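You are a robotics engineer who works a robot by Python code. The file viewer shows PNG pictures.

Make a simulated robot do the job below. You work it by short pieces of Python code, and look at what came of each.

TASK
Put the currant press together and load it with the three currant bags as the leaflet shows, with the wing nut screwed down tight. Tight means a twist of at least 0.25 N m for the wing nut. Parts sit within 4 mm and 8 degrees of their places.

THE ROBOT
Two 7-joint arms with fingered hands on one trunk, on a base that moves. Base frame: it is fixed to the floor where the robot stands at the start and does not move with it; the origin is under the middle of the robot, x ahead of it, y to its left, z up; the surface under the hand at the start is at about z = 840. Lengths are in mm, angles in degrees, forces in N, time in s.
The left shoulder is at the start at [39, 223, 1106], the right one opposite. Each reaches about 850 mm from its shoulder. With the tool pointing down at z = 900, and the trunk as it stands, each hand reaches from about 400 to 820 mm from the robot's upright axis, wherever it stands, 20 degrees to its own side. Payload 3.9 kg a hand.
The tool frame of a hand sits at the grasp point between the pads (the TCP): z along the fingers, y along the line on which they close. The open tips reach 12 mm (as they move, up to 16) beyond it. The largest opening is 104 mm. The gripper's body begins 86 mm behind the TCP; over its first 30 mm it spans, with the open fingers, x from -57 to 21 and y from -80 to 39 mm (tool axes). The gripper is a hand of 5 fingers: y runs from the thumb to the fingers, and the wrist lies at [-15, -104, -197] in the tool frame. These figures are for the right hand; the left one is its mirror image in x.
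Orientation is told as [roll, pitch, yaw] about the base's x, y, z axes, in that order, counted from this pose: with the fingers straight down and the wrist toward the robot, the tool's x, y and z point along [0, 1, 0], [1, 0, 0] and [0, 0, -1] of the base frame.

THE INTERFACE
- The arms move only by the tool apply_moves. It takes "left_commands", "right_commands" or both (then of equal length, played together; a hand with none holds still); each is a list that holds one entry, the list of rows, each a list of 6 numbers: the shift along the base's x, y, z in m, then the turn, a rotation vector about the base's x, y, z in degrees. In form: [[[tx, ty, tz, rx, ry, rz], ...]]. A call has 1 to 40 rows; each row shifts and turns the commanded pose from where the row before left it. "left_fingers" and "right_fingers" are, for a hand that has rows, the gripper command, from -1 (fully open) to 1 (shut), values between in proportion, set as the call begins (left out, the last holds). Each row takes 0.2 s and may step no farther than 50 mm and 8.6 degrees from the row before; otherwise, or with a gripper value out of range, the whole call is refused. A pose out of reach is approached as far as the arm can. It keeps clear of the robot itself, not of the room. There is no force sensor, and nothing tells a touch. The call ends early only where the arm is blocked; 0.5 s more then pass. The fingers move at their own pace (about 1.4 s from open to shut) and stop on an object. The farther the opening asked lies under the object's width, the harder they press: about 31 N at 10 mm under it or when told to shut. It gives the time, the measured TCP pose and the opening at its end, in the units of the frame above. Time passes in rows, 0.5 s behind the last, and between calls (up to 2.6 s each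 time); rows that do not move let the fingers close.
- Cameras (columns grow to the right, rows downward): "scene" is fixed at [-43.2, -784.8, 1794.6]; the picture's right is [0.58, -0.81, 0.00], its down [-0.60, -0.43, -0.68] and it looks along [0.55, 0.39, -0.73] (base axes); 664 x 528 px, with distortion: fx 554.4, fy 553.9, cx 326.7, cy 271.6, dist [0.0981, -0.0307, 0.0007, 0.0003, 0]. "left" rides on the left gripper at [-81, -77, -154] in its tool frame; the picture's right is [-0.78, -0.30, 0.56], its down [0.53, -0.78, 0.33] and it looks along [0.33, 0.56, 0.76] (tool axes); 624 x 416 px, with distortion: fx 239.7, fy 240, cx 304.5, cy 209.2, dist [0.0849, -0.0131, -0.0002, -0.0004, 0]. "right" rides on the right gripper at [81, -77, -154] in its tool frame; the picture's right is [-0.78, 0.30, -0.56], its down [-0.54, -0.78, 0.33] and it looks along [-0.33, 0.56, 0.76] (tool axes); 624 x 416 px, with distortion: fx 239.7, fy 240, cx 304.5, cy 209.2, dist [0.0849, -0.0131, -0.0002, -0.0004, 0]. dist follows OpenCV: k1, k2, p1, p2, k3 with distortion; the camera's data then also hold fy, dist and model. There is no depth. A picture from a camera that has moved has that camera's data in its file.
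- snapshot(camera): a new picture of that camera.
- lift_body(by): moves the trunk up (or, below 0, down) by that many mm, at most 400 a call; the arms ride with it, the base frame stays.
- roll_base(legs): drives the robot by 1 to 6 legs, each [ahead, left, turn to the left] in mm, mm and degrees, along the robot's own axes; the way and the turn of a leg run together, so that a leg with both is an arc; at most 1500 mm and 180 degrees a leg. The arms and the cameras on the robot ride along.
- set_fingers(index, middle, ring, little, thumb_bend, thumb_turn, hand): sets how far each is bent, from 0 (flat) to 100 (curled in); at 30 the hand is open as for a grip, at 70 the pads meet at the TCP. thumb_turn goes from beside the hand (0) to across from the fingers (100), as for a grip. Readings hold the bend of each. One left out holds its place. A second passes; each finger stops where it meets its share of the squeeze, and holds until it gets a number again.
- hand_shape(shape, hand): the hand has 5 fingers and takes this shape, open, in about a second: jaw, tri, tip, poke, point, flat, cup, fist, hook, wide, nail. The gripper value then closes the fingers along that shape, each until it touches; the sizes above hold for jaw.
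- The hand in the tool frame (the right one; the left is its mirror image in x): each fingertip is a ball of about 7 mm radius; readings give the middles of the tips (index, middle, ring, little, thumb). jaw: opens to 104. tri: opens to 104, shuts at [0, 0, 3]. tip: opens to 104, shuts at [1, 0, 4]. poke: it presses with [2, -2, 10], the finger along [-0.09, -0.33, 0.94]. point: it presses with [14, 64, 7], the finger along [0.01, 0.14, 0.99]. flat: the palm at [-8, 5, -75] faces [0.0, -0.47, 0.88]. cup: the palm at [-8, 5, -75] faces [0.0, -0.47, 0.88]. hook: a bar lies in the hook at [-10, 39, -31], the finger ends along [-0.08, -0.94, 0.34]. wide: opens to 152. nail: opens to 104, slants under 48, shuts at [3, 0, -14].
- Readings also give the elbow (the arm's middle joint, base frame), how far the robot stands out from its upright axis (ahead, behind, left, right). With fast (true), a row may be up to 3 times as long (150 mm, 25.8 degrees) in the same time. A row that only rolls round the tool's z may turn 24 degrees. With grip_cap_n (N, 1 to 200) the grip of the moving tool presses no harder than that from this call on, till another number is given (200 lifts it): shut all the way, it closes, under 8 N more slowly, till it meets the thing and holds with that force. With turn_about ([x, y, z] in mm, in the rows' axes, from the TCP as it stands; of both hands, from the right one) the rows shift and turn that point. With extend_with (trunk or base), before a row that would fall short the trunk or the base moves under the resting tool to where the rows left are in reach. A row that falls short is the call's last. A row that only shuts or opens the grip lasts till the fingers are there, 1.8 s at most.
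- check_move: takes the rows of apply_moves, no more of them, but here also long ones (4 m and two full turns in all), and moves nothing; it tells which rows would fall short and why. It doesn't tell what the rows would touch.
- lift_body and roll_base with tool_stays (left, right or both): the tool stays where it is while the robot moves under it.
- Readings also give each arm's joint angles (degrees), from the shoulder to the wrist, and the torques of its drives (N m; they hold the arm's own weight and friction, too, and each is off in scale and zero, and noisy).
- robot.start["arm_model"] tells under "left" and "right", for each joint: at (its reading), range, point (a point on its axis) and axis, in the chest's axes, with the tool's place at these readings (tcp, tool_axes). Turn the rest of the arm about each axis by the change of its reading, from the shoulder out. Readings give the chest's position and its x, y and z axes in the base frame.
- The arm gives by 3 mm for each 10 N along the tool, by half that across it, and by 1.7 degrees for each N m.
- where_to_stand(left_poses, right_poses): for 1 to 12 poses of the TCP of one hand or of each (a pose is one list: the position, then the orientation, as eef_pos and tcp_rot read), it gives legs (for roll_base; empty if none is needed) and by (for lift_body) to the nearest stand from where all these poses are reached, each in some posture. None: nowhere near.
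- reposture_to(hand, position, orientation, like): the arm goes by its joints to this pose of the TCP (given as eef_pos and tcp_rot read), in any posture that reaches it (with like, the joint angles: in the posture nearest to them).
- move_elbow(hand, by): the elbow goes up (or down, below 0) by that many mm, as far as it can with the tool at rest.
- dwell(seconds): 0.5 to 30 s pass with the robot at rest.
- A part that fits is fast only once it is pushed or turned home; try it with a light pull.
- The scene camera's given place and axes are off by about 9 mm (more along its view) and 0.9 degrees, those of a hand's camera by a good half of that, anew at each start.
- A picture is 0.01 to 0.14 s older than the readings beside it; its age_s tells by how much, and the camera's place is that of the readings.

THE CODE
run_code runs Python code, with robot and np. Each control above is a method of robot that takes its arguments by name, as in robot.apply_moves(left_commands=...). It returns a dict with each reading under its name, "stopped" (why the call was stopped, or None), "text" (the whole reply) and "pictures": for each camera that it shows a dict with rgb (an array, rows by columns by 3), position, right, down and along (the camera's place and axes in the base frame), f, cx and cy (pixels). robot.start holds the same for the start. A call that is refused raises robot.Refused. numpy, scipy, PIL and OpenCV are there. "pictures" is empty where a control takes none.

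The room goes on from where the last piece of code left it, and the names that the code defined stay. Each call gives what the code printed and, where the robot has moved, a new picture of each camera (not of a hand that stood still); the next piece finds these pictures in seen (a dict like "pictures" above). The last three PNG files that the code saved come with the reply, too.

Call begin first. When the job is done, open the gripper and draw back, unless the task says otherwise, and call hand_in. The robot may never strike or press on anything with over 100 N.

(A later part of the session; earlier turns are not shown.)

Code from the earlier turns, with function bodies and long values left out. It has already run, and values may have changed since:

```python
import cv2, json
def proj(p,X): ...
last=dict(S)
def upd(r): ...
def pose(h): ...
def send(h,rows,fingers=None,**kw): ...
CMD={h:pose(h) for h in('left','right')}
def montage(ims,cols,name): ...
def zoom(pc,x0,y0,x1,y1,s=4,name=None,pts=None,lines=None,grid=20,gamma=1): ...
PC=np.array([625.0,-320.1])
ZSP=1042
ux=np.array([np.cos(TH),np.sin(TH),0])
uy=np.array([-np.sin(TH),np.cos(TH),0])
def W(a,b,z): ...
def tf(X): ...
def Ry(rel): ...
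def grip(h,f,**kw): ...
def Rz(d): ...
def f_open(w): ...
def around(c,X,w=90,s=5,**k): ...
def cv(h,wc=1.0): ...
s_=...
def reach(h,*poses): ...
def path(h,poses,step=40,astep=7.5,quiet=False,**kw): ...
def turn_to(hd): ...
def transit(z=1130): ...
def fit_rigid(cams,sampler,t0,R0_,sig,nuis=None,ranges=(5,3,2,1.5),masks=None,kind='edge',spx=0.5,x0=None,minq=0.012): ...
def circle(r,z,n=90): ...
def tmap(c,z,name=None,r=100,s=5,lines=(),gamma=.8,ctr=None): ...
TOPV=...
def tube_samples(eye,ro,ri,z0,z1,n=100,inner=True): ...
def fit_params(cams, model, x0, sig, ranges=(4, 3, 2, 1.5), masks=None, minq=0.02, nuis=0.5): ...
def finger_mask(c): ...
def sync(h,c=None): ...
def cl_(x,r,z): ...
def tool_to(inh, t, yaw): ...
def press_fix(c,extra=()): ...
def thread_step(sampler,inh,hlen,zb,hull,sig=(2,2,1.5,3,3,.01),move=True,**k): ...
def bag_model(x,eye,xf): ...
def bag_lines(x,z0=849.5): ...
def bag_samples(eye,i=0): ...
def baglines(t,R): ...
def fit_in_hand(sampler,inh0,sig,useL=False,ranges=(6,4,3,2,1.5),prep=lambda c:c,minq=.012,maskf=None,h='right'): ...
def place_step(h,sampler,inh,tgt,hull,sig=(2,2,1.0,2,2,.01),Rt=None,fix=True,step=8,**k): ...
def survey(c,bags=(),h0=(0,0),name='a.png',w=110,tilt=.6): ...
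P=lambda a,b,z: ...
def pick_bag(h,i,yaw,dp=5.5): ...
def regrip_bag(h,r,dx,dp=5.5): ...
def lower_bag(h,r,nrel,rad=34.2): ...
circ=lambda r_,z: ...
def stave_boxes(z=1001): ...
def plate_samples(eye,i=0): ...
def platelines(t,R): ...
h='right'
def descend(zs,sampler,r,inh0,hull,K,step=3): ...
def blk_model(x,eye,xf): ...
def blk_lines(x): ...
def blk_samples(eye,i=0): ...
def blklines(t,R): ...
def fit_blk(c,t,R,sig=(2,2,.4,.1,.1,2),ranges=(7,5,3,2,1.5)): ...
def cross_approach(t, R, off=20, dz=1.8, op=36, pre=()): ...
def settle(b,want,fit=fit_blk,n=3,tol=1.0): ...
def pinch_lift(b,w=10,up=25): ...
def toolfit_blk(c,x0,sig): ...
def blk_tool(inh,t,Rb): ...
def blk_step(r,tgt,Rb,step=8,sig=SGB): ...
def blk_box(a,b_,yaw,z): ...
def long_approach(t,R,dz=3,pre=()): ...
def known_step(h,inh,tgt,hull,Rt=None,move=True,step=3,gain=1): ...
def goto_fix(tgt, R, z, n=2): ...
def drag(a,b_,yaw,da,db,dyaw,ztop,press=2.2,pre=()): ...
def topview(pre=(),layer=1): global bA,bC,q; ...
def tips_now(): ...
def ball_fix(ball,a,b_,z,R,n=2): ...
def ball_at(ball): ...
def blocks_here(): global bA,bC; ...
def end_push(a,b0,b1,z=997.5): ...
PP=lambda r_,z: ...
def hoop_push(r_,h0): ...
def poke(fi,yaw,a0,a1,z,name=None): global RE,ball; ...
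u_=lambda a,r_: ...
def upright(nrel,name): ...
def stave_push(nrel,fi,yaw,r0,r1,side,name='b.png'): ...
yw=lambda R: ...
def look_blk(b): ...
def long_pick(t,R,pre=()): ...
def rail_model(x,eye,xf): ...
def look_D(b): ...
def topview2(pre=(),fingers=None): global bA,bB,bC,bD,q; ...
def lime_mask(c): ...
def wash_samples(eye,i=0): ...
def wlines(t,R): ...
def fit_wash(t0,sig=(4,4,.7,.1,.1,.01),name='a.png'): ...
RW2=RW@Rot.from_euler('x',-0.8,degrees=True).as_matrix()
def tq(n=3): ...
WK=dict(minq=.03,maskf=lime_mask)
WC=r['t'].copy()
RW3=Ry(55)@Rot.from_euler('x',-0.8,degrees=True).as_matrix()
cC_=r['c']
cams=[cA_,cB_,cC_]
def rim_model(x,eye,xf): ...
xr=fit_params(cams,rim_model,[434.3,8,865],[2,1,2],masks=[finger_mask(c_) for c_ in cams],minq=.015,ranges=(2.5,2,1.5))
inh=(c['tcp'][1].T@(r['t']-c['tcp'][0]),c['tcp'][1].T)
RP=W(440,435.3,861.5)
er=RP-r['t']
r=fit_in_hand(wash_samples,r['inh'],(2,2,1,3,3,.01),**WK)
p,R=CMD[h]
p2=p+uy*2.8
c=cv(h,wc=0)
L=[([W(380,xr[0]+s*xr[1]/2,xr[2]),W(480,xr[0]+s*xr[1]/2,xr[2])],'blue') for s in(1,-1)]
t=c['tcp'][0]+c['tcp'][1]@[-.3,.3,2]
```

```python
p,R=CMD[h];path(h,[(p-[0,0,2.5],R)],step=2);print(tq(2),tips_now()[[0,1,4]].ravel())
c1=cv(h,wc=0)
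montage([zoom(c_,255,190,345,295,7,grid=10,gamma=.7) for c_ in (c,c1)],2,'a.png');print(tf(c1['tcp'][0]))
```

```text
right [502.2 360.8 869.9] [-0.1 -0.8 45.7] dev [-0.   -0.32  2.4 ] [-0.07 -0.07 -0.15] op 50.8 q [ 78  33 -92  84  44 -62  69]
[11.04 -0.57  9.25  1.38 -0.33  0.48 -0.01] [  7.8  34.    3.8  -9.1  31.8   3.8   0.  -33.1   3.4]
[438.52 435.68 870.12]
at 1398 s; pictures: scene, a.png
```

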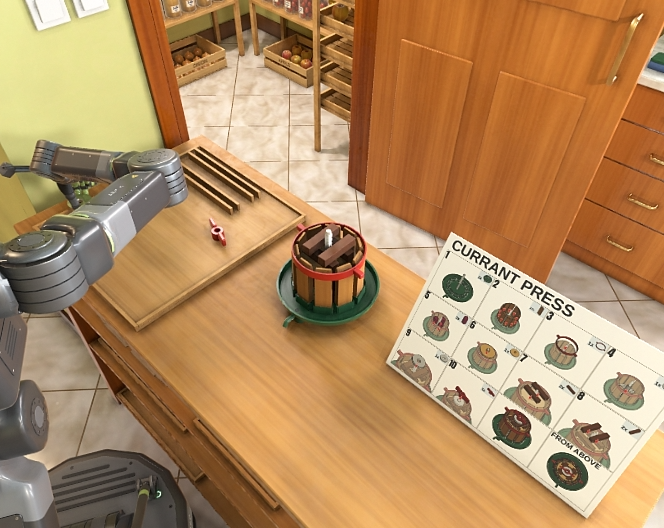

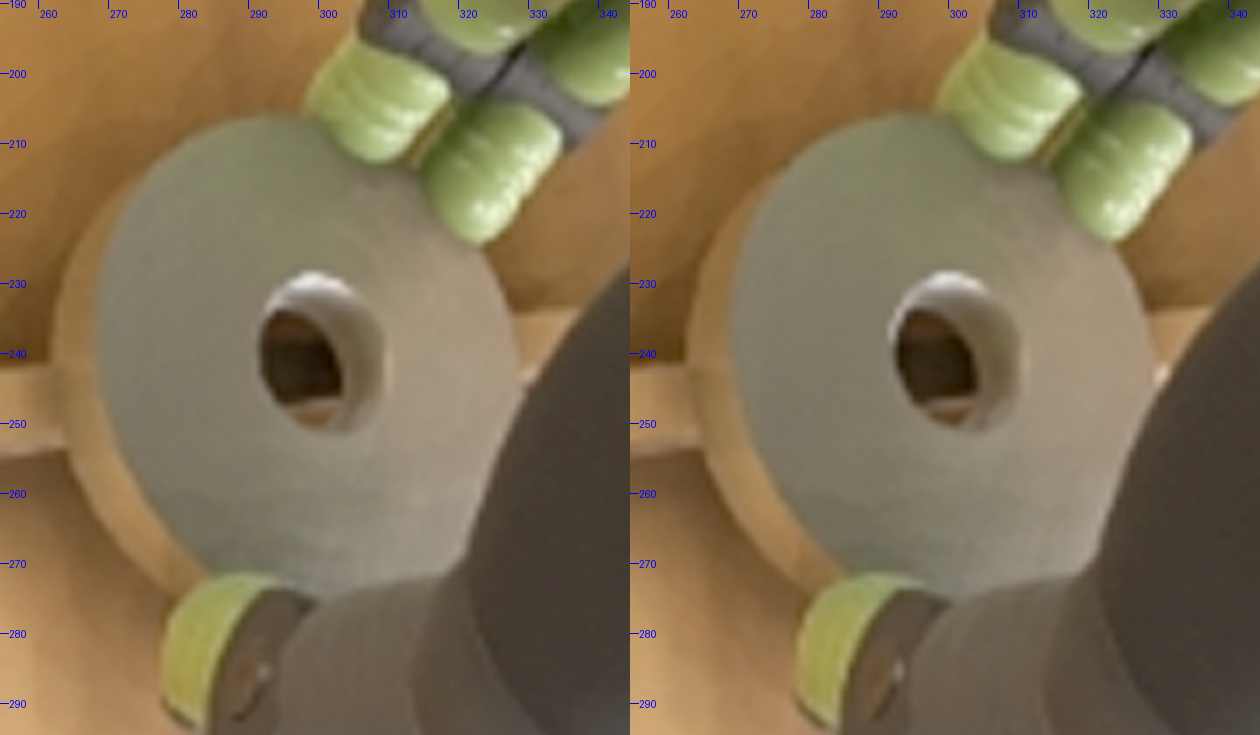

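```python
grip(h,f_open(68));send(h,[[0]*6]*2)
c=cv(h,wc=0)
def wash_s2(eye,i=0):
    a=tube_samples(eye,29.26,None,-8,0,90);b=circle(29.26,0,90);k=((eye-b[0])[:,:2]*b[0][:,:2]).sum(1)>0;c_=circle(8.8,0,30)
    return np.r_[a[0],b[0][k],c_[0]],np.r_[a[1],b[1][k],c_[1]]
r=fit_rigid([c],wash_s2,W(439,436.5,868),np.eye(3),(3,3,2,1,1,.01),masks=[lime_mask(c)],ranges=(4,3,2,1.5),minq=.02)
print(tf(r['t']),r['n'],r['inl'],tf(r['R'][:,2])*57.3,c['tcp'][1].T@(r['t']-c['tcp'][0]),tf(c['tcp'][0]))
zoom(c,255,190,345,295,8,name='a.png',grid=10,gamma=.7,lines=wlines(r['t'],r['R']));
```

```text
right opening 67.5 bend [44.0, 44.0, 97.0, 97.0, 44.0, 99.0] tips [[7.5, 41.1, 5.2], [-8.6, 41.2, 4.5], [-24.7, -6.3, -58.6], [-36.2, -8.0, -62.4], [-0.1, -41.8, 3.3]]
[439.15 437.19 868.71] 120 0.8 [ 0.45  0.28 57.3 ] [1.14 1.13 0.58] [439.42 435.6  869.28]
at 1400 s; pictures: scene, right, a.png
```

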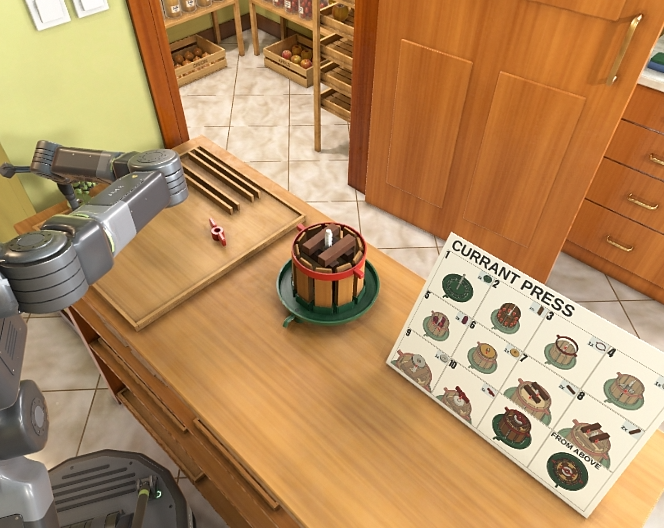

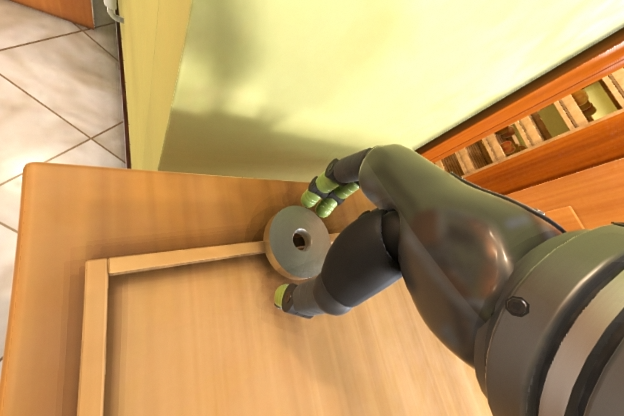

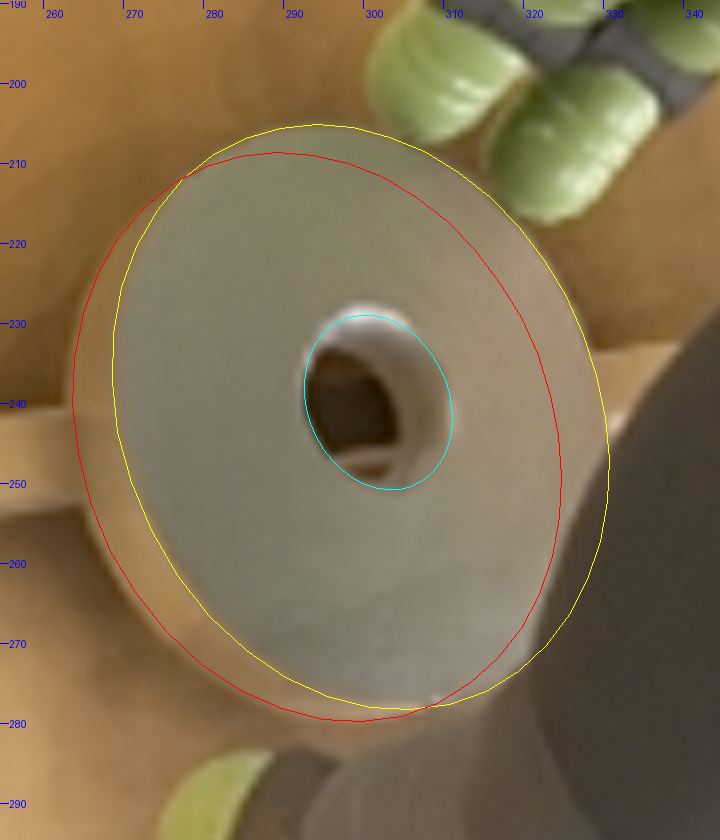

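```python
p,R=CMD[h];path(h,[(p+R@[.6,.6,0]-[0,0,3.5],R)],step=2);send(h,[[0]*6]);c=cv(h,wc=0);print(tf(c['tcp'][0]))
inh=(c['tcp'][1].T@(r['t']-[0,0,1]-c['tcp'][0]),c['tcp'][1].T);print(inh[0])
grip(h,f_open(47),grip_cap_n=14)
r=fit_in_hand(wash_s2,inh,(2,2,2,3,3,.01),**WK);c0=r['cams'][0]
p,R=CMD[h];path(h,[(p+[0,0,4],R)],step=2);upd(robot.dwell(seconds=5))
r=fit_in_hand(wash_s2,r['inh'],(2,2,2,3,3,.01),**WK);print(r['t'],tips_now()[[0,1,4]].ravel())
montage([zoom(c_,255,190,345,295,7,grid=10,gamma=.7) for c_ in (c0,r['cams'][0])],2,'a.png')
```

```text
right [505.2 361.2 866.4] [-0.2 -0.9 45.6] dev [ 3.01 -0.76  2.39] [-0.07 -0.21 -0.25] op 67.5 q [ 77  33 -92  84  43 -61  69]
[439.03 437.3  865.1 ]
[-0.17  0.02 -2.61]
right opening 49.1 bend [50.0, 51.0, 98.0, 99.0, 52.0, 100.0] tips [[9.2, 33.1, 4.9], [-9.2, 31.5, 4.3], [-25.1, -7.3, -60.7], [-36.6, -8.6, -66.2], [0.3, -31.9, 3.6]]
  inh [ 0.52  2.18 -1.93] [ 1.18 -0.38 45.63] 80 0.66 op 49.1
right [503.3 362.6 868.1] [-0.2 -0.8 45.6] dev [1.11 0.64 0.09] [-0.14 -0.14 -0.25] op 49.3 q [ 77  33 -92  84  43 -62  69]
  inh [-0.66  3.64  2.08] [-1.7  -0.32 45.63] 88 0.76 op 49.3
[505.28 364.42 865.59] [  8.2  32.    3.6  -9.2  31.5   4.3   0.3 -33.1   3.4]
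at 1409 s; pictures: scene, right, a.png
```

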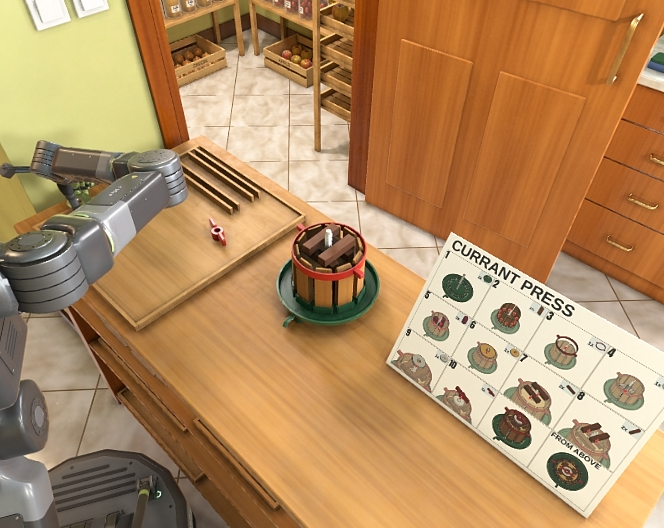

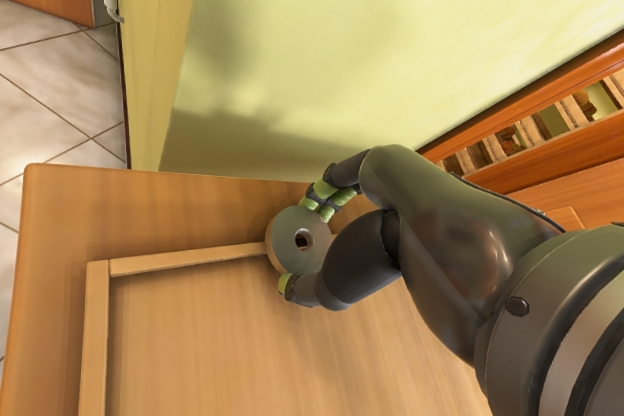

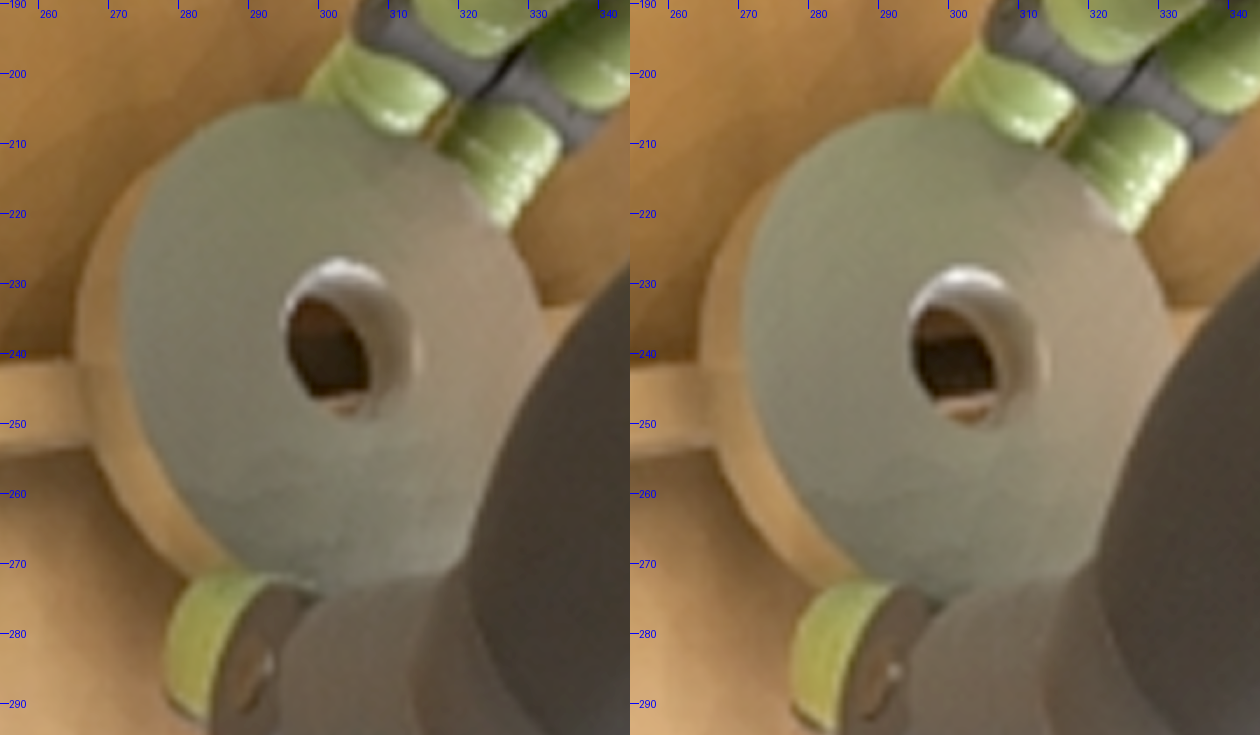

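```python
def shift_px(a,b,box):
    x0,y0,x1,y1=box;g=lambda c:cv2.cvtColor(c['rgb'],cv2.COLOR_RGB2GRAY).astype(np.float32)
    A_=g(a)[y0:y1,x0:x1];M=np.array([[1,0,x0],[0,1,y0]],np.float32)
    cc_,M=cv2.findTransformECC(A_,g(b),M,cv2.MOTION_TRANSLATION,(3,60,1e-5),None,3);return M[:,2]-[x0,y0]
BB=(290,224,318,254)
c1=r['cams'][0]
p,R=CMD[h];path(h,[(p+[0,0,4],R)],step=2);c2=cv(h,wc=0);print(shift_px(c0,c1,BB),shift_px(c1,c2,BB))
upd(robot.dwell(seconds=4));c3=cv(h,wc=0);print(shift_px(c2,c3,BB),last['right_opening'],tips_now()[[0,1,4]].ravel())
print('px per mm z',proj(c3,c3['tcp'][0]+c3['tcp'][1]@[0,0,1])-proj(c3,c3['tcp'][0]))
montage([zoom(c_,255,190,345,295,7,grid=10,gamma=.7) for c_ in (c2,c3)],2,'a.png')
```

```text
right [503.4 361.3 870.9] [-0.2 -0.8 45.6] dev [ 1.21 -0.66 -1.11] [-0.14 -0.14 -0.25] op 49.5 q [ 79  33 -93  84  44 -61  70]
[-0.8  0.9] [0.21 0.24]
[ 0.   -0.12] 49.5 [  8.8  31.7   4.3  -9.2  31.5   4.3   0.3 -33.1   3.4]
px per mm z [[-0.69  0.3 ]]
at 1413 s; pictures: scene, right, a.png
```

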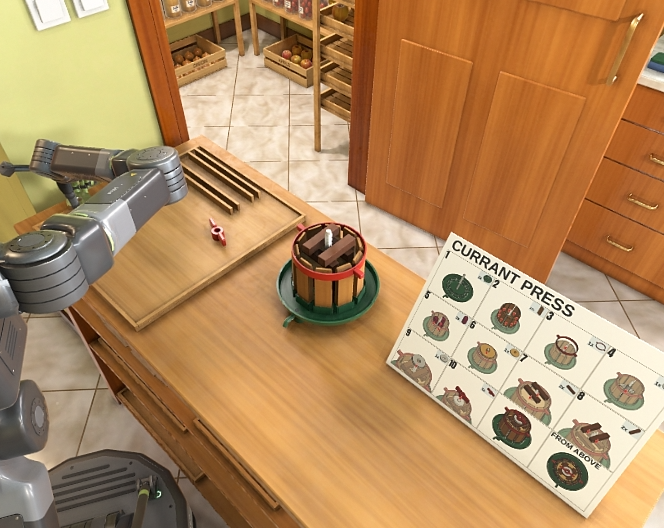

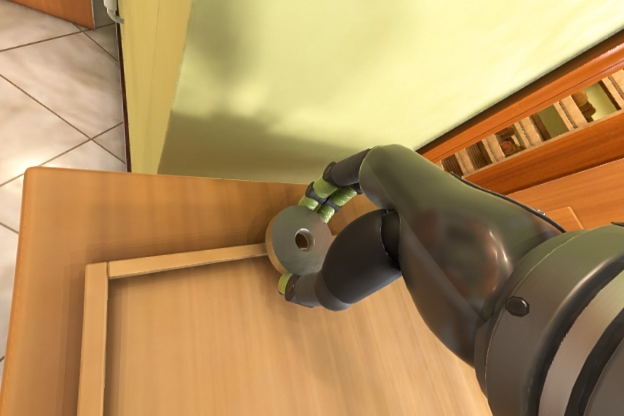

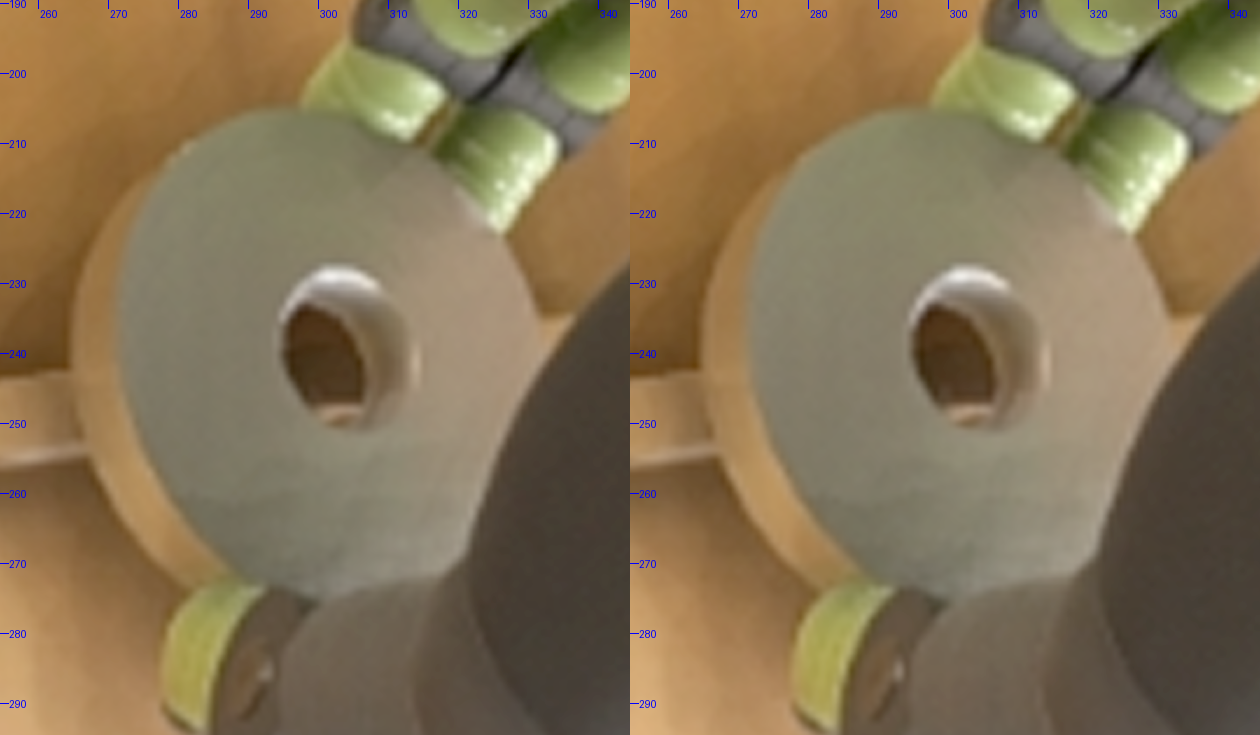

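```python
p,R=CMD[h];cref=c3
path(h,[(np.r_[p[:2],885],R)],step=6,quiet=True)
path(h,[(np.r_[WC[:2],890],RW2)],step=15,astep=4)
c=cv(h,wc=0);s_=shift_px(cref,c,BB);print(s_,last['right_opening']);assert np.abs(s_).max()<1.2
turn_to(10.6)
c=cv(h,wc=0);s_=shift_px(cref,c,BB);print(s_,last['right_opening'],tips_now()[[0,1,4]].ravel())
r=fit_in_hand(wash_s2,(np.array([0,1.,-.5]),RW2.T@Rz(-39.6).T if False else c['tcp'][1].T),(2,2,2,3,3,.01),**WK);print(r['t'],r['R'][:2,2]*57.3)
zoom(r['cams'][0],255,190,345,295,8,name='a.png',grid=10,gamma=.8,lines=wlines(r['t'],r['R']));
```

```text
right [452.7 257.  889.4] [ 0.1 -1.1 24.8] dev [ 0.14 -3.47 -0.6 ] [ 0.22 -0.23 -0.05] op 49.5 q [ 76  42 -92 111  37 -88  99]
[ 4.63 -2.3 ] 49.5
Traceback (most recent call last):
  File "code220", line 4, in <module>
    c=cv(h,wc=0);s_=shift_px(cref,c,BB);print(s_,last['right_opening']);assert np.abs(s_).max()<1.2
                                                                               ^^^^^^^^^^^^^^^^^^^^
AssertionError
at 1416 s; pictures: scene, right
```

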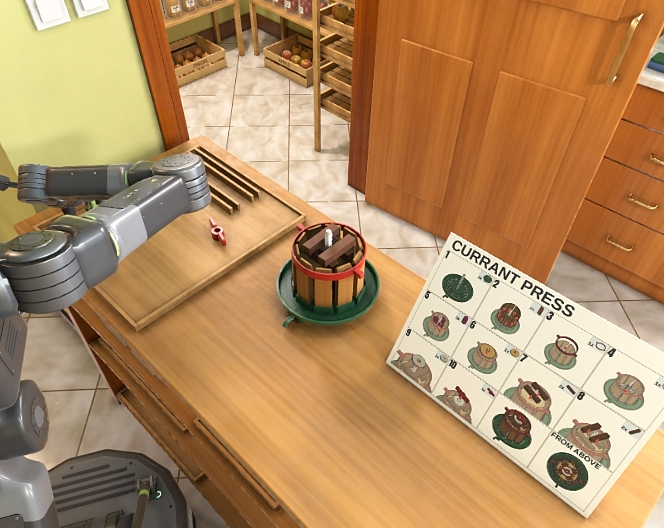

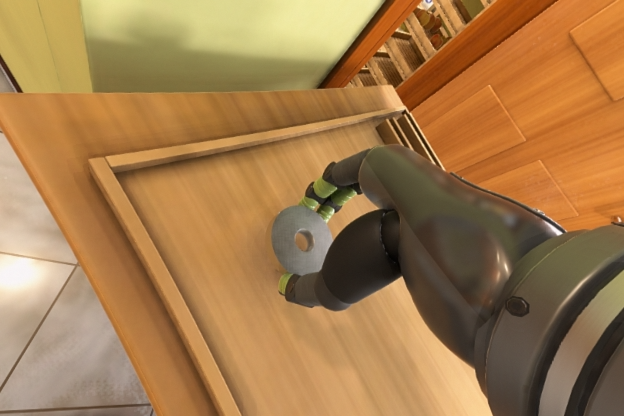

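```python
r=fit_in_hand(wash_samples,(np.array([0,1.,-.5]),c['tcp'][1].T),(2,2,2,3,3,.01),**WK);print(r['t'],r['R'][:2,2]*57.3)
montage([zoom(c_,255,190,345,295,7,grid=10,gamma=.7) for c_ in (cref,)]+[zoom(r['cams'][0],255,190,345,295,7,grid=10,gamma=.8,lines=wlines(r['t'],r['R']))],2,'a.png')
```

```text
inh [ 0.3   0.49 -2.11] [ 0.56  0.7  24.78] 58 0.88 op 49.5
[452.49 258.86 892.02] [-0.19 -1.07]
at 1416 s; pictures: a.png
```

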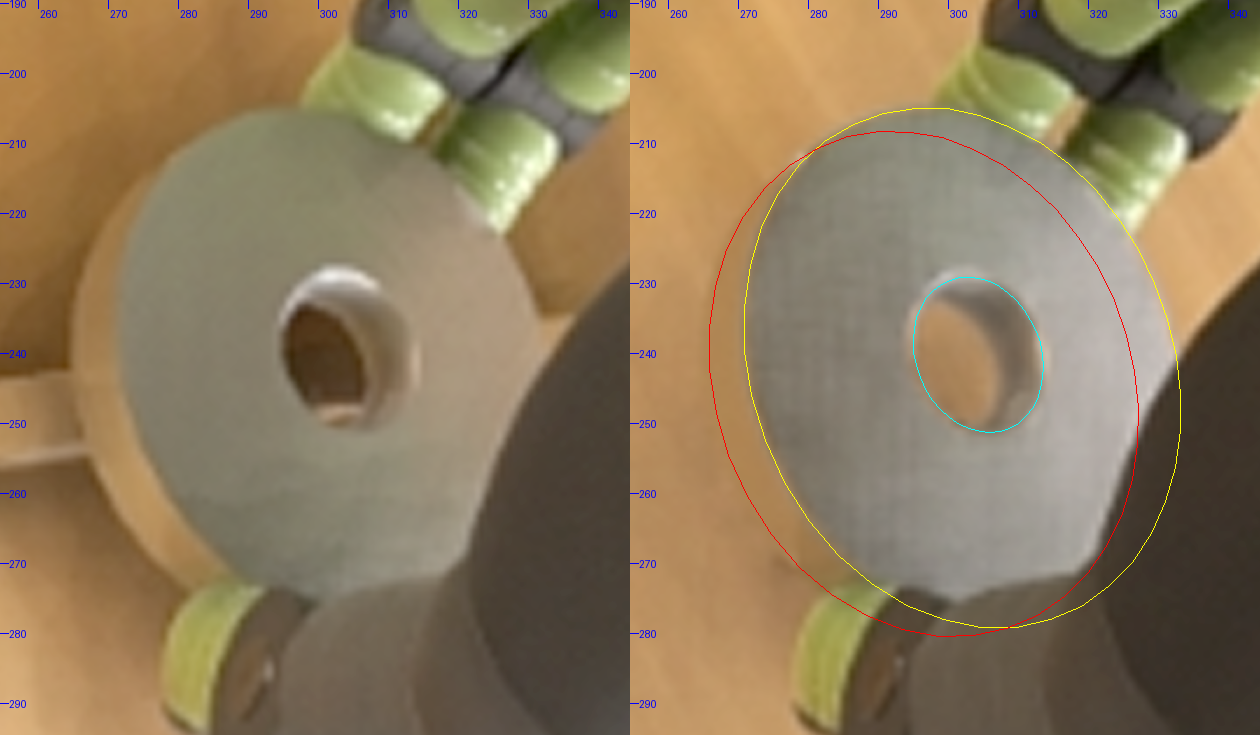

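```python
INW=r['inh']
turn_to(10.6)
r=fit_in_hand(wash_samples,INW,(1,1,1.5,2,2,.01),**WK);assert np.abs(r['inh'][0]-INW[0]).max()<2
p,R=CMD[h]
tp,Rt=tool_to(INW,P(0,0,1072),0)
path(h,[(np.r_[p[:2],1075],R)],step=22,quiet=True)
path(h,[(tp,Rt)],step=22);send(h,[[0]*6])
r=fit_in_hand(wash_samples,INW,(1,1,1.5,2,2,.01),**WK);print(tf(r['t']-np.r_[PC[:2],0]),r['R'][:2,2]*57.3)
WH=np.r_[circle(30,0,16)[0],circle(30,-8,16)[0]]
c=r['cams'][0];g=press_fix(c,[r['t']+WH@r['R'].T]);off=g['x'][:3]
around(c,r['t'],w=80,s=5,name='a.png',lines=wlines(r['t'],r['R'])+[(cl_(PC[:2]+off[:2],4.9,1042+off[2]),'blue')]);
```

```text
base [-2.4, -0.2, 10.6] toward table -2.3 chest z 1196.6
  inh [ 0.09  1.17 -1.32] [ 0.44  0.57 24.78] 63 0.98 op 49.1
right [ 625.6 -319.3 1070.1] [-0.7 -0.4 -9.1] dev [1.12 1.05 0.2 ] [ 0.09 -0.02  0.05] op 49.1 q [ 91  65 -76  89  63 -76  44]
  inh [ 1.15  0.9  -1.21] [ 0.08 -0.67 24.78] 61 0.89 op 49.1
[   1.01    1.75 1071.46] [0.07 1.37]
  press [-0.07  0.11 -0.57  0.04 -0.01  0.  ] [26, 42] 0.97 hoop off [-0.74 -3.02 -0.82]
at 1425 s; pictures: scene, right, left, a.png
```

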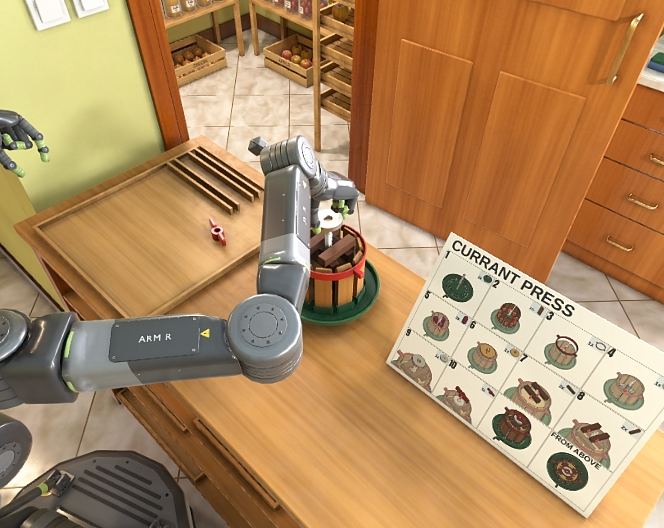

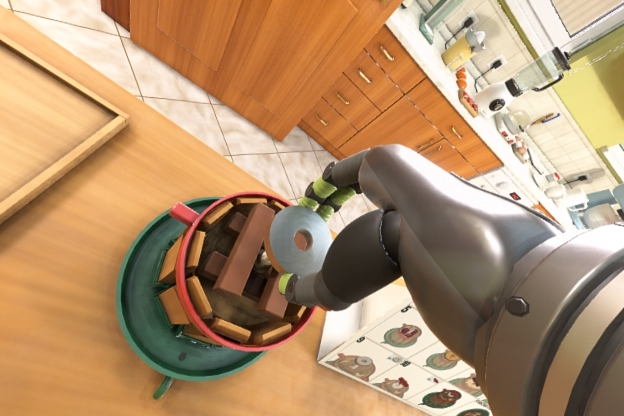

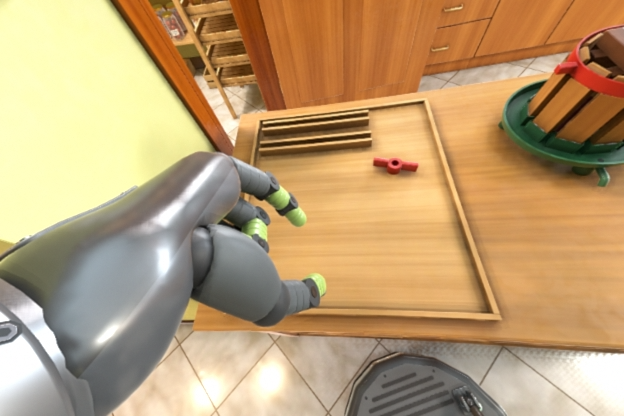

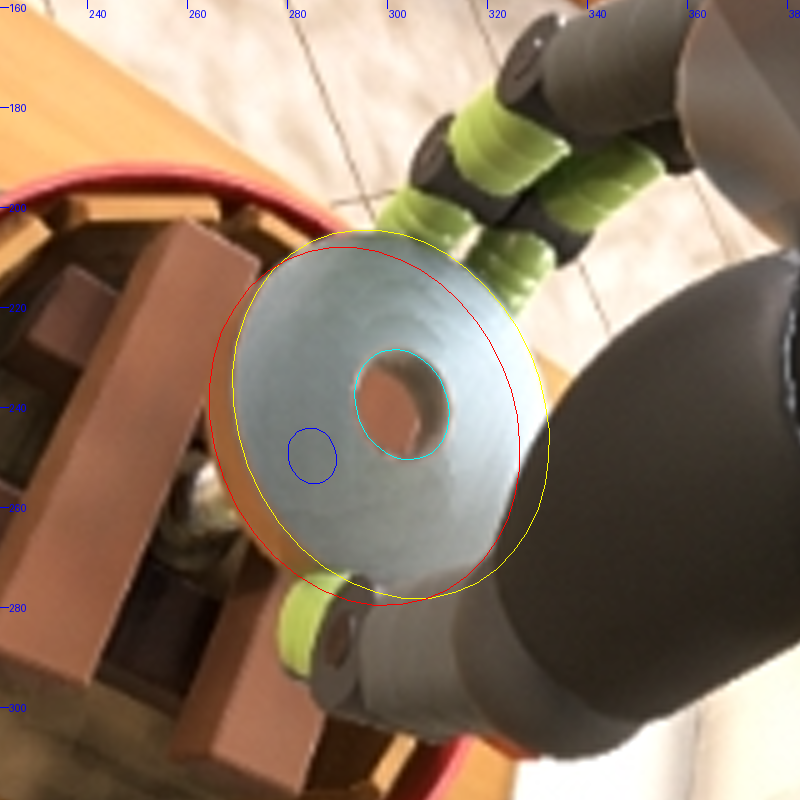

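```python
inh=r['inh']
for it in range(3):
    r=thread_step(wash_samples,inh,8,ZSP+2.5,WH,sig=(1,1,.7,1.5,1.5,.01),**WK);send(h,[[0]*6])
    if np.abs(r['e'][:2]).max()<.8 and abs(r['e'][2]-2.5)<1.5: break
r=thread_step(wash_samples,inh,8,ZSP+2.5,WH,sig=(1,1,.7,1.5,1.5,.01),move=False,**WK);c=r['cams'][0]
montage([zoom(c,275,215,330,270,10,grid=10,gamma=.8),zoom(c,275,215,330,270,10,grid=10,gamma=.8,lines=wlines(r['t'],r['R'])+[(cl_(PC[:2],4.9,1042),'blue')])],2,'a.png')
```

```text
inh [ 1.1   1.01 -1.06] [-0.07 -0.78 24.78] 60 0.88 op 49.1
  press [-0.06  0.12 -0.57  0.04 -0.02  0.  ] [29, 42] 0.97 hoop off [-0.76 -2.95 -0.74]
  bore-spindle [ 1.48  1.27 21.89] tilt [-0.03  1.53]
  inh [ 2.82  0.28 -0.85] [-1.25 -2.39 24.76] 31 0.94 op 48.7
  press [-0.8  -0.52 -0.46  0.04 -0.   -0.  ] [29, 43] 1.0 hoop off [-0.76 -2.79 -0.87]
  bore-spindle [-0.57  1.46  2.32] tilt [-0.62  1.95]
  inh [ 3.22  0.44 -0.75] [-1.79 -2.17 24.74] 35 0.86 op 48.7
  press [-0.38 -0.26 -0.24  0.04 -0.    0.  ] [37, 42] 1.0 hoop off [-0.7  -2.83 -0.86]
  bore-spindle [0.59 0.25 3.26] tilt [-0.53  0.01]
  inh [ 2.96  0.34 -0.75] [-1.18 -2.64 24.8 ] 39 0.87 op 49.2
  press [-0.08 -0.45 -0.47  0.04 -0.01  0.  ] [35, 42] 1.0 hoop off [-0.85 -2.79 -1.  ]
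  bore-spindle [-1.26 -0.17  1.52] tilt [0.88 0.09]
at 1430 s; pictures: scene, right, a.png
```

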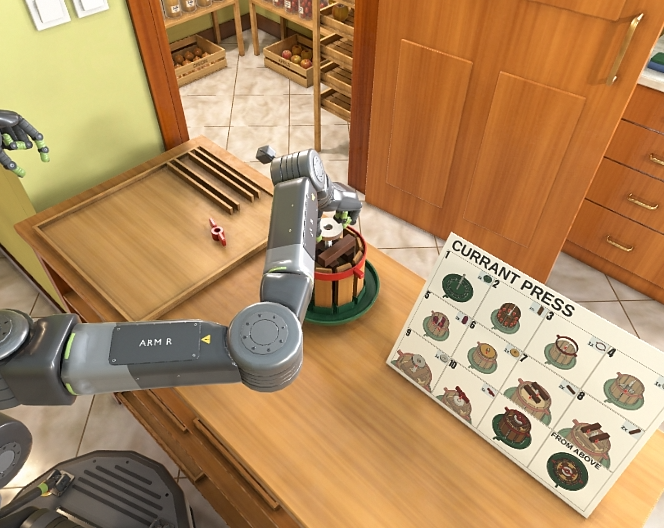

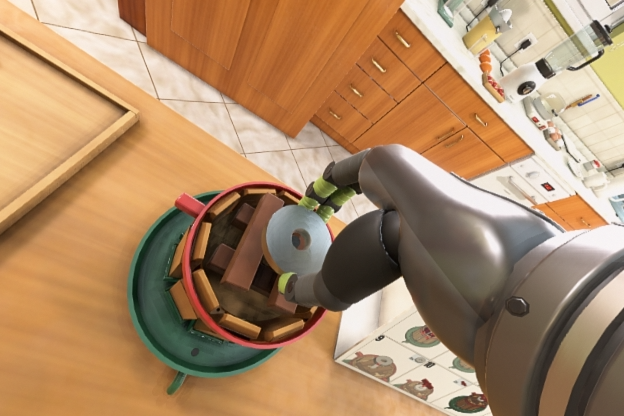

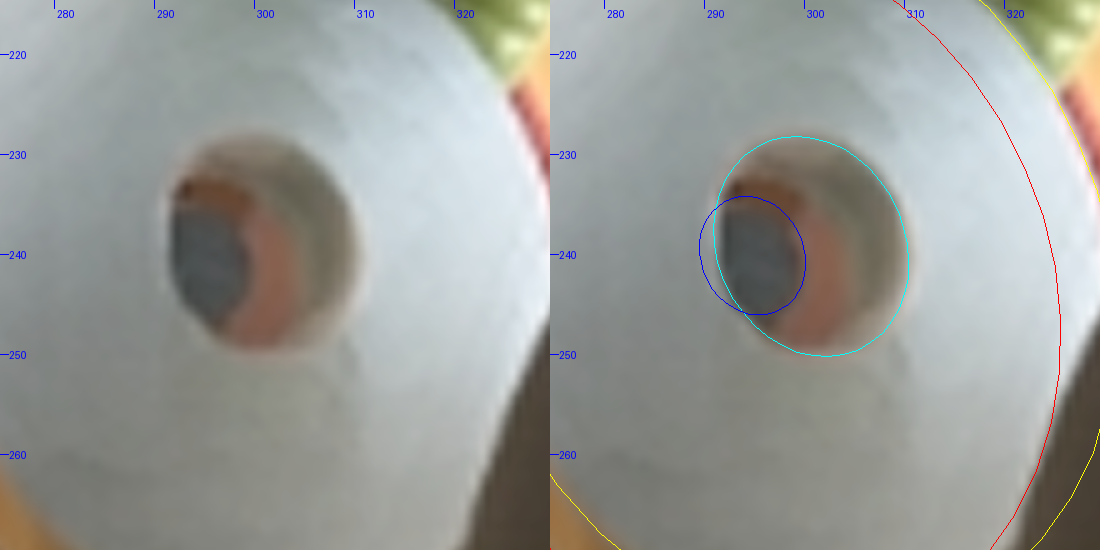

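```python
p,R=CMD[h];inh=r['inh'];t0=np.array(last['right_joint torques'])
path(h,[(p-[0,0,11],R)],step=2.5);r=fit_in_hand(wash_samples,inh,(1.5,1.5,1.5,3,3,.01),**WK);print(tf(r['t']-np.r_[PC[:2],0]),r['R'][:2,2]*57.3,np.array(last['right_joint torques'])-t0)
around(r['cams'][0],r['t'],w=50,s=7,name='a.png',grid=10,gamma=.8);
```

```text
right [ 623.6 -322.3 1039.7] [ 2.6  1.4 -9. ] dev [0.46 1.46 0.87] [0.15 0.05 0.14] op 49.2 q [ 87  66 -76  88  66 -72  44]
  inh [ 2.84  0.37 -0.9 ] [-1.31 -3.19 24.81] 32 1.0 op 49.2
[  -0.38   -0.41 1040.2 ] [0.95 0.66] [ 0.22 -0.31 -0.88 -0.13 -0.08 -0.04  0.06]
at 1431 s; pictures: scene, right, a.png
```

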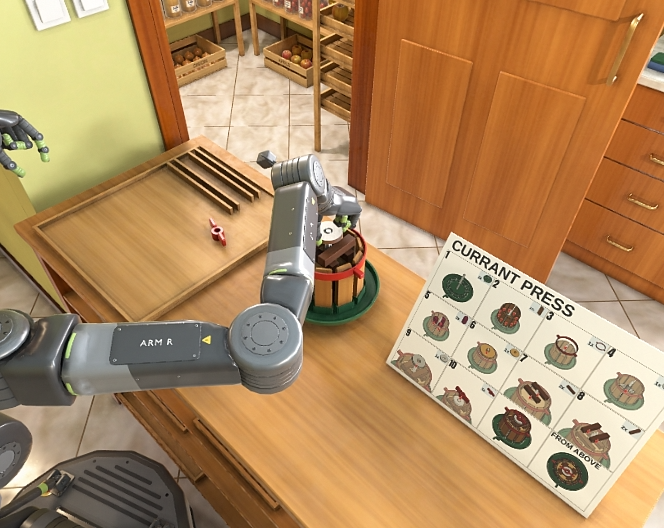

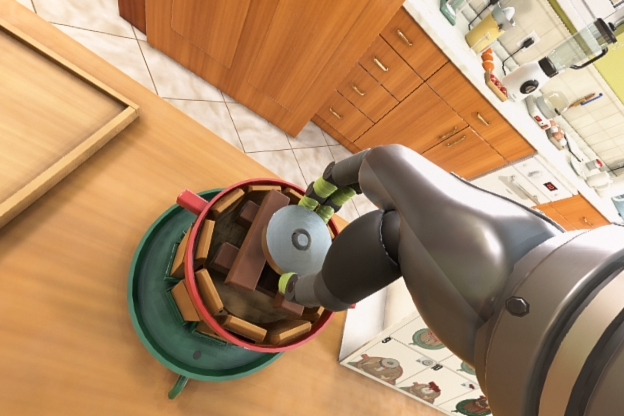

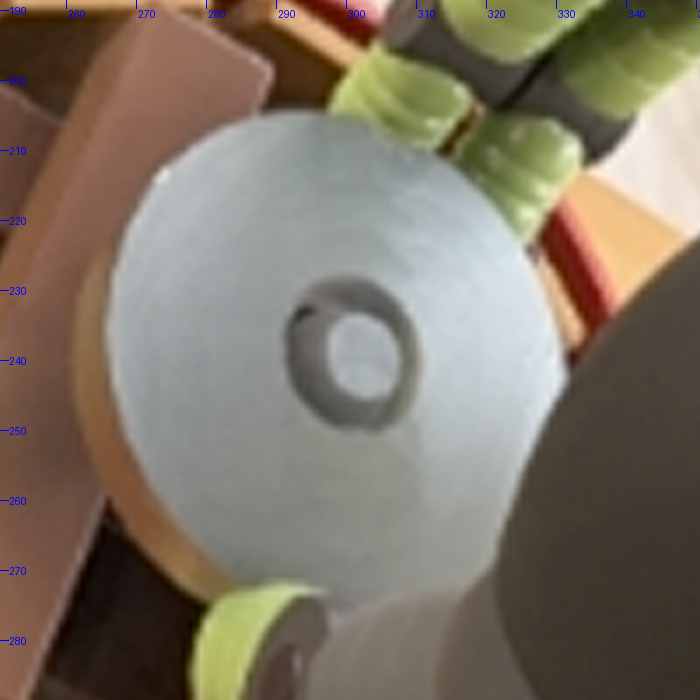

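```python
p,R=CMD[h];t0=np.array(last['right_joint torques'])
path(h,[(p-[0,0,13.3],R)],step=2.5);r=fit_in_hand(wash_samples,r['inh'],(1.5,1.5,1.5,3,3,.01),**WK);print(tf(r['t']-np.r_[PC[:2],0]),r['R'][:2,2]*57.3,np.array(last['right_joint torques'])-t0)
grip(h,f_open(74),grip_cap_n=200);p,R=CMD[h];path(h,[(p+[0,0,55],R)],step=12)
path(h,[TOPV],step=25);send(h,[[0]*6]*2);c=cv(h,wc=0)
q,hh,_=survey(c,name='a.png',w=80)
r=fit_rigid([q],wash_samples,P(0,0,1022.4),np.eye(3),(1,1,1,1,1,.01),masks=[lime_mask(c)],minq=.04,ranges=(3,2,1.5));print(tf(r['t']-np.r_[PC[:2],0]),r['R'][:2,2]*57.3,r['n'],r['inl'])
```

```text
right [ 624.1 -323.4 1026.4] [ 2.5  1.5 -9. ] dev [0.96 0.36 0.87] [0.07 0.16 0.14] op 49.2 q [ 85  66 -76  89  65 -70  45]
  inh [ 2.69  0.43 -0.99] [-1.24 -3.43 24.81] 25 1.0 op 49.2
[  -0.31   -0.18 1027.42] [1.17 0.89] [-0.16  0.59  0.45  0.96  0.18  0.02  0.01]
right opening 74.9 bend [42.0, 41.0, 95.0, 96.0, 41.0, 99.0] tips [[9.2, 44.7, 4.0], [-8.1, 44.2, 4.0], [-24.7, -7.3, -55.3], [-36.7, -8.6, -62.1], [0.0, -45.0, 3.0]]
right [ 623.8 -323.5 1080.7] [ 2.6  1.5 -9. ] dev [0.66 0.26 0.17] [0.16 0.15 0.14] op 74.8 q [ 92  65 -76  86  68 -76  42]
right [ 672.8 -363.3 1110.1] [10.3 15.   5.4] dev [4.14 1.05 0.26] [0.29 0.03 0.32] op 74.8 q [ 99  45 -72  34  84 -86  -2]
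  press [ 0.58 -0.64 -0.15 -0.02 -0.   -0.  ] [2, 4] 1.0
hoop [ -0.1   -2.29 990.2 ] tilt [-1.47 -0.43] yaw -93.7 210 0.7
[  -0.43    0.76 1022.52] [ 0.17 -0.27] 77 0.922077922077922
at 1438 s; pictures: scene, right, a.png
```

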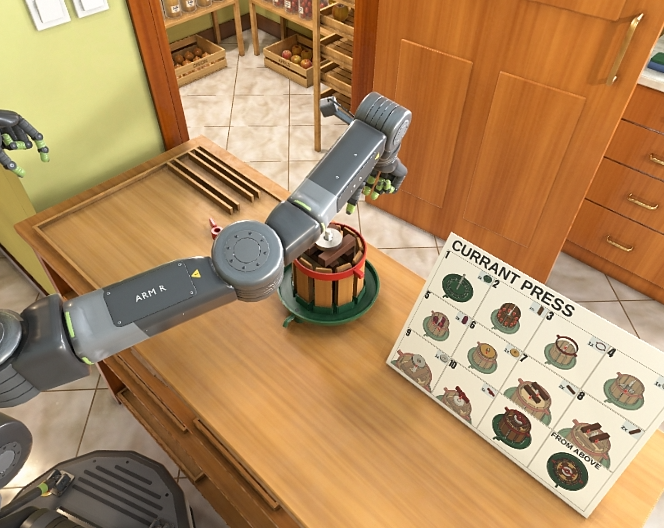

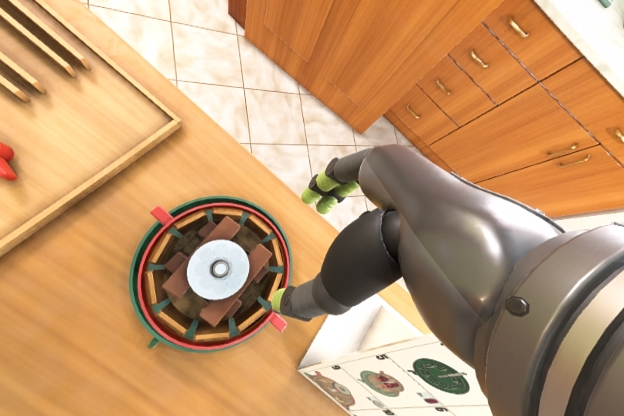

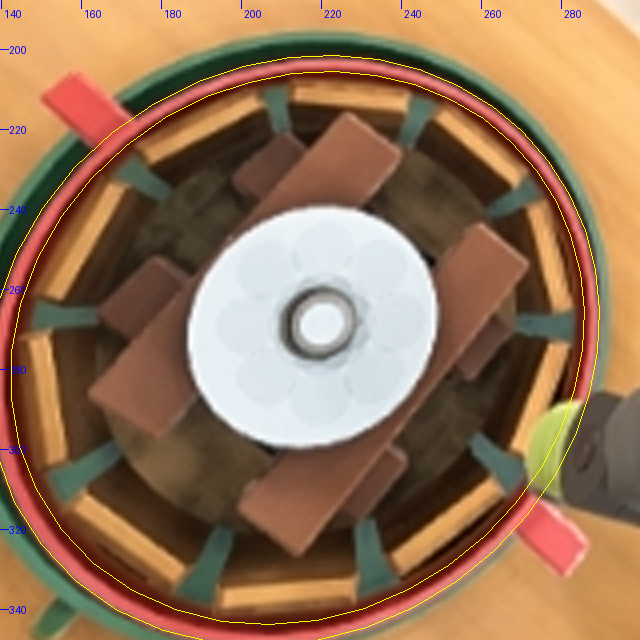

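```python
path(h,[transit()],quiet=True);turn_to(24)
NX=W(619,104,865)
NV=[]
for yaw,dz,da,db in ((0,55,0,0),(45,55,0,0),(-40,55,0,0),(0,50,70,-70)):
    ps=(NX+[0,0,dz]+ux*da+uy*db,Ry(yaw))
    if not NV: path(h,[(NX+[0,-60,230],Ry(0))],quiet=True)
    if reach(h,ps):
        path(h,[ps],step=30);send(h,[[0]*6]*2);NV.append(cv(h,wc=0))
NV.append(cv('left'))
montage([cv2.resize(around(c_,NX,w=55,s=5,grid=0,gamma=.8),(500,500)) for c_ in NV],3,'a.png')
```

```text
base [-2.4, 1.1, 24.0] toward table -2.5 chest z 1199.3
right [626.    3.1 920.5] [-0.1 -0.3 -9.1] dev [-1.66 -1.14  0.5 ] [-0.15 -0.28  0.05] op 74.8 q [ 80  42 -88  92  44 -82  88]
right [627.8   3.5 920. ] [ 0.  -0.1 35.9] dev [ 0.14 -0.74  0.  ] [ 0.06 -0.08  0.05] op 74.8 q [ 80  52 -88  91  61 -51  37]
right [626.2   2.9 921.2] [  0.1   0.  -49.3] dev [-1.46 -1.34  1.2 ] [ 0.07 -0.08 -0.15] op 74.8 q [  79   29  -84   76   47 -105  116]
right [686.3 -76.8 914.8] [ 0.1 -0.2 -8.9] dev [ 0.66 -0.8  -0.2 ] [ 0.07 -0.21  0.25] op 74.8 q [ 78  50 -85  84  46 -72  75]
at 1452 s; pictures: scene, right, left, a.png
```

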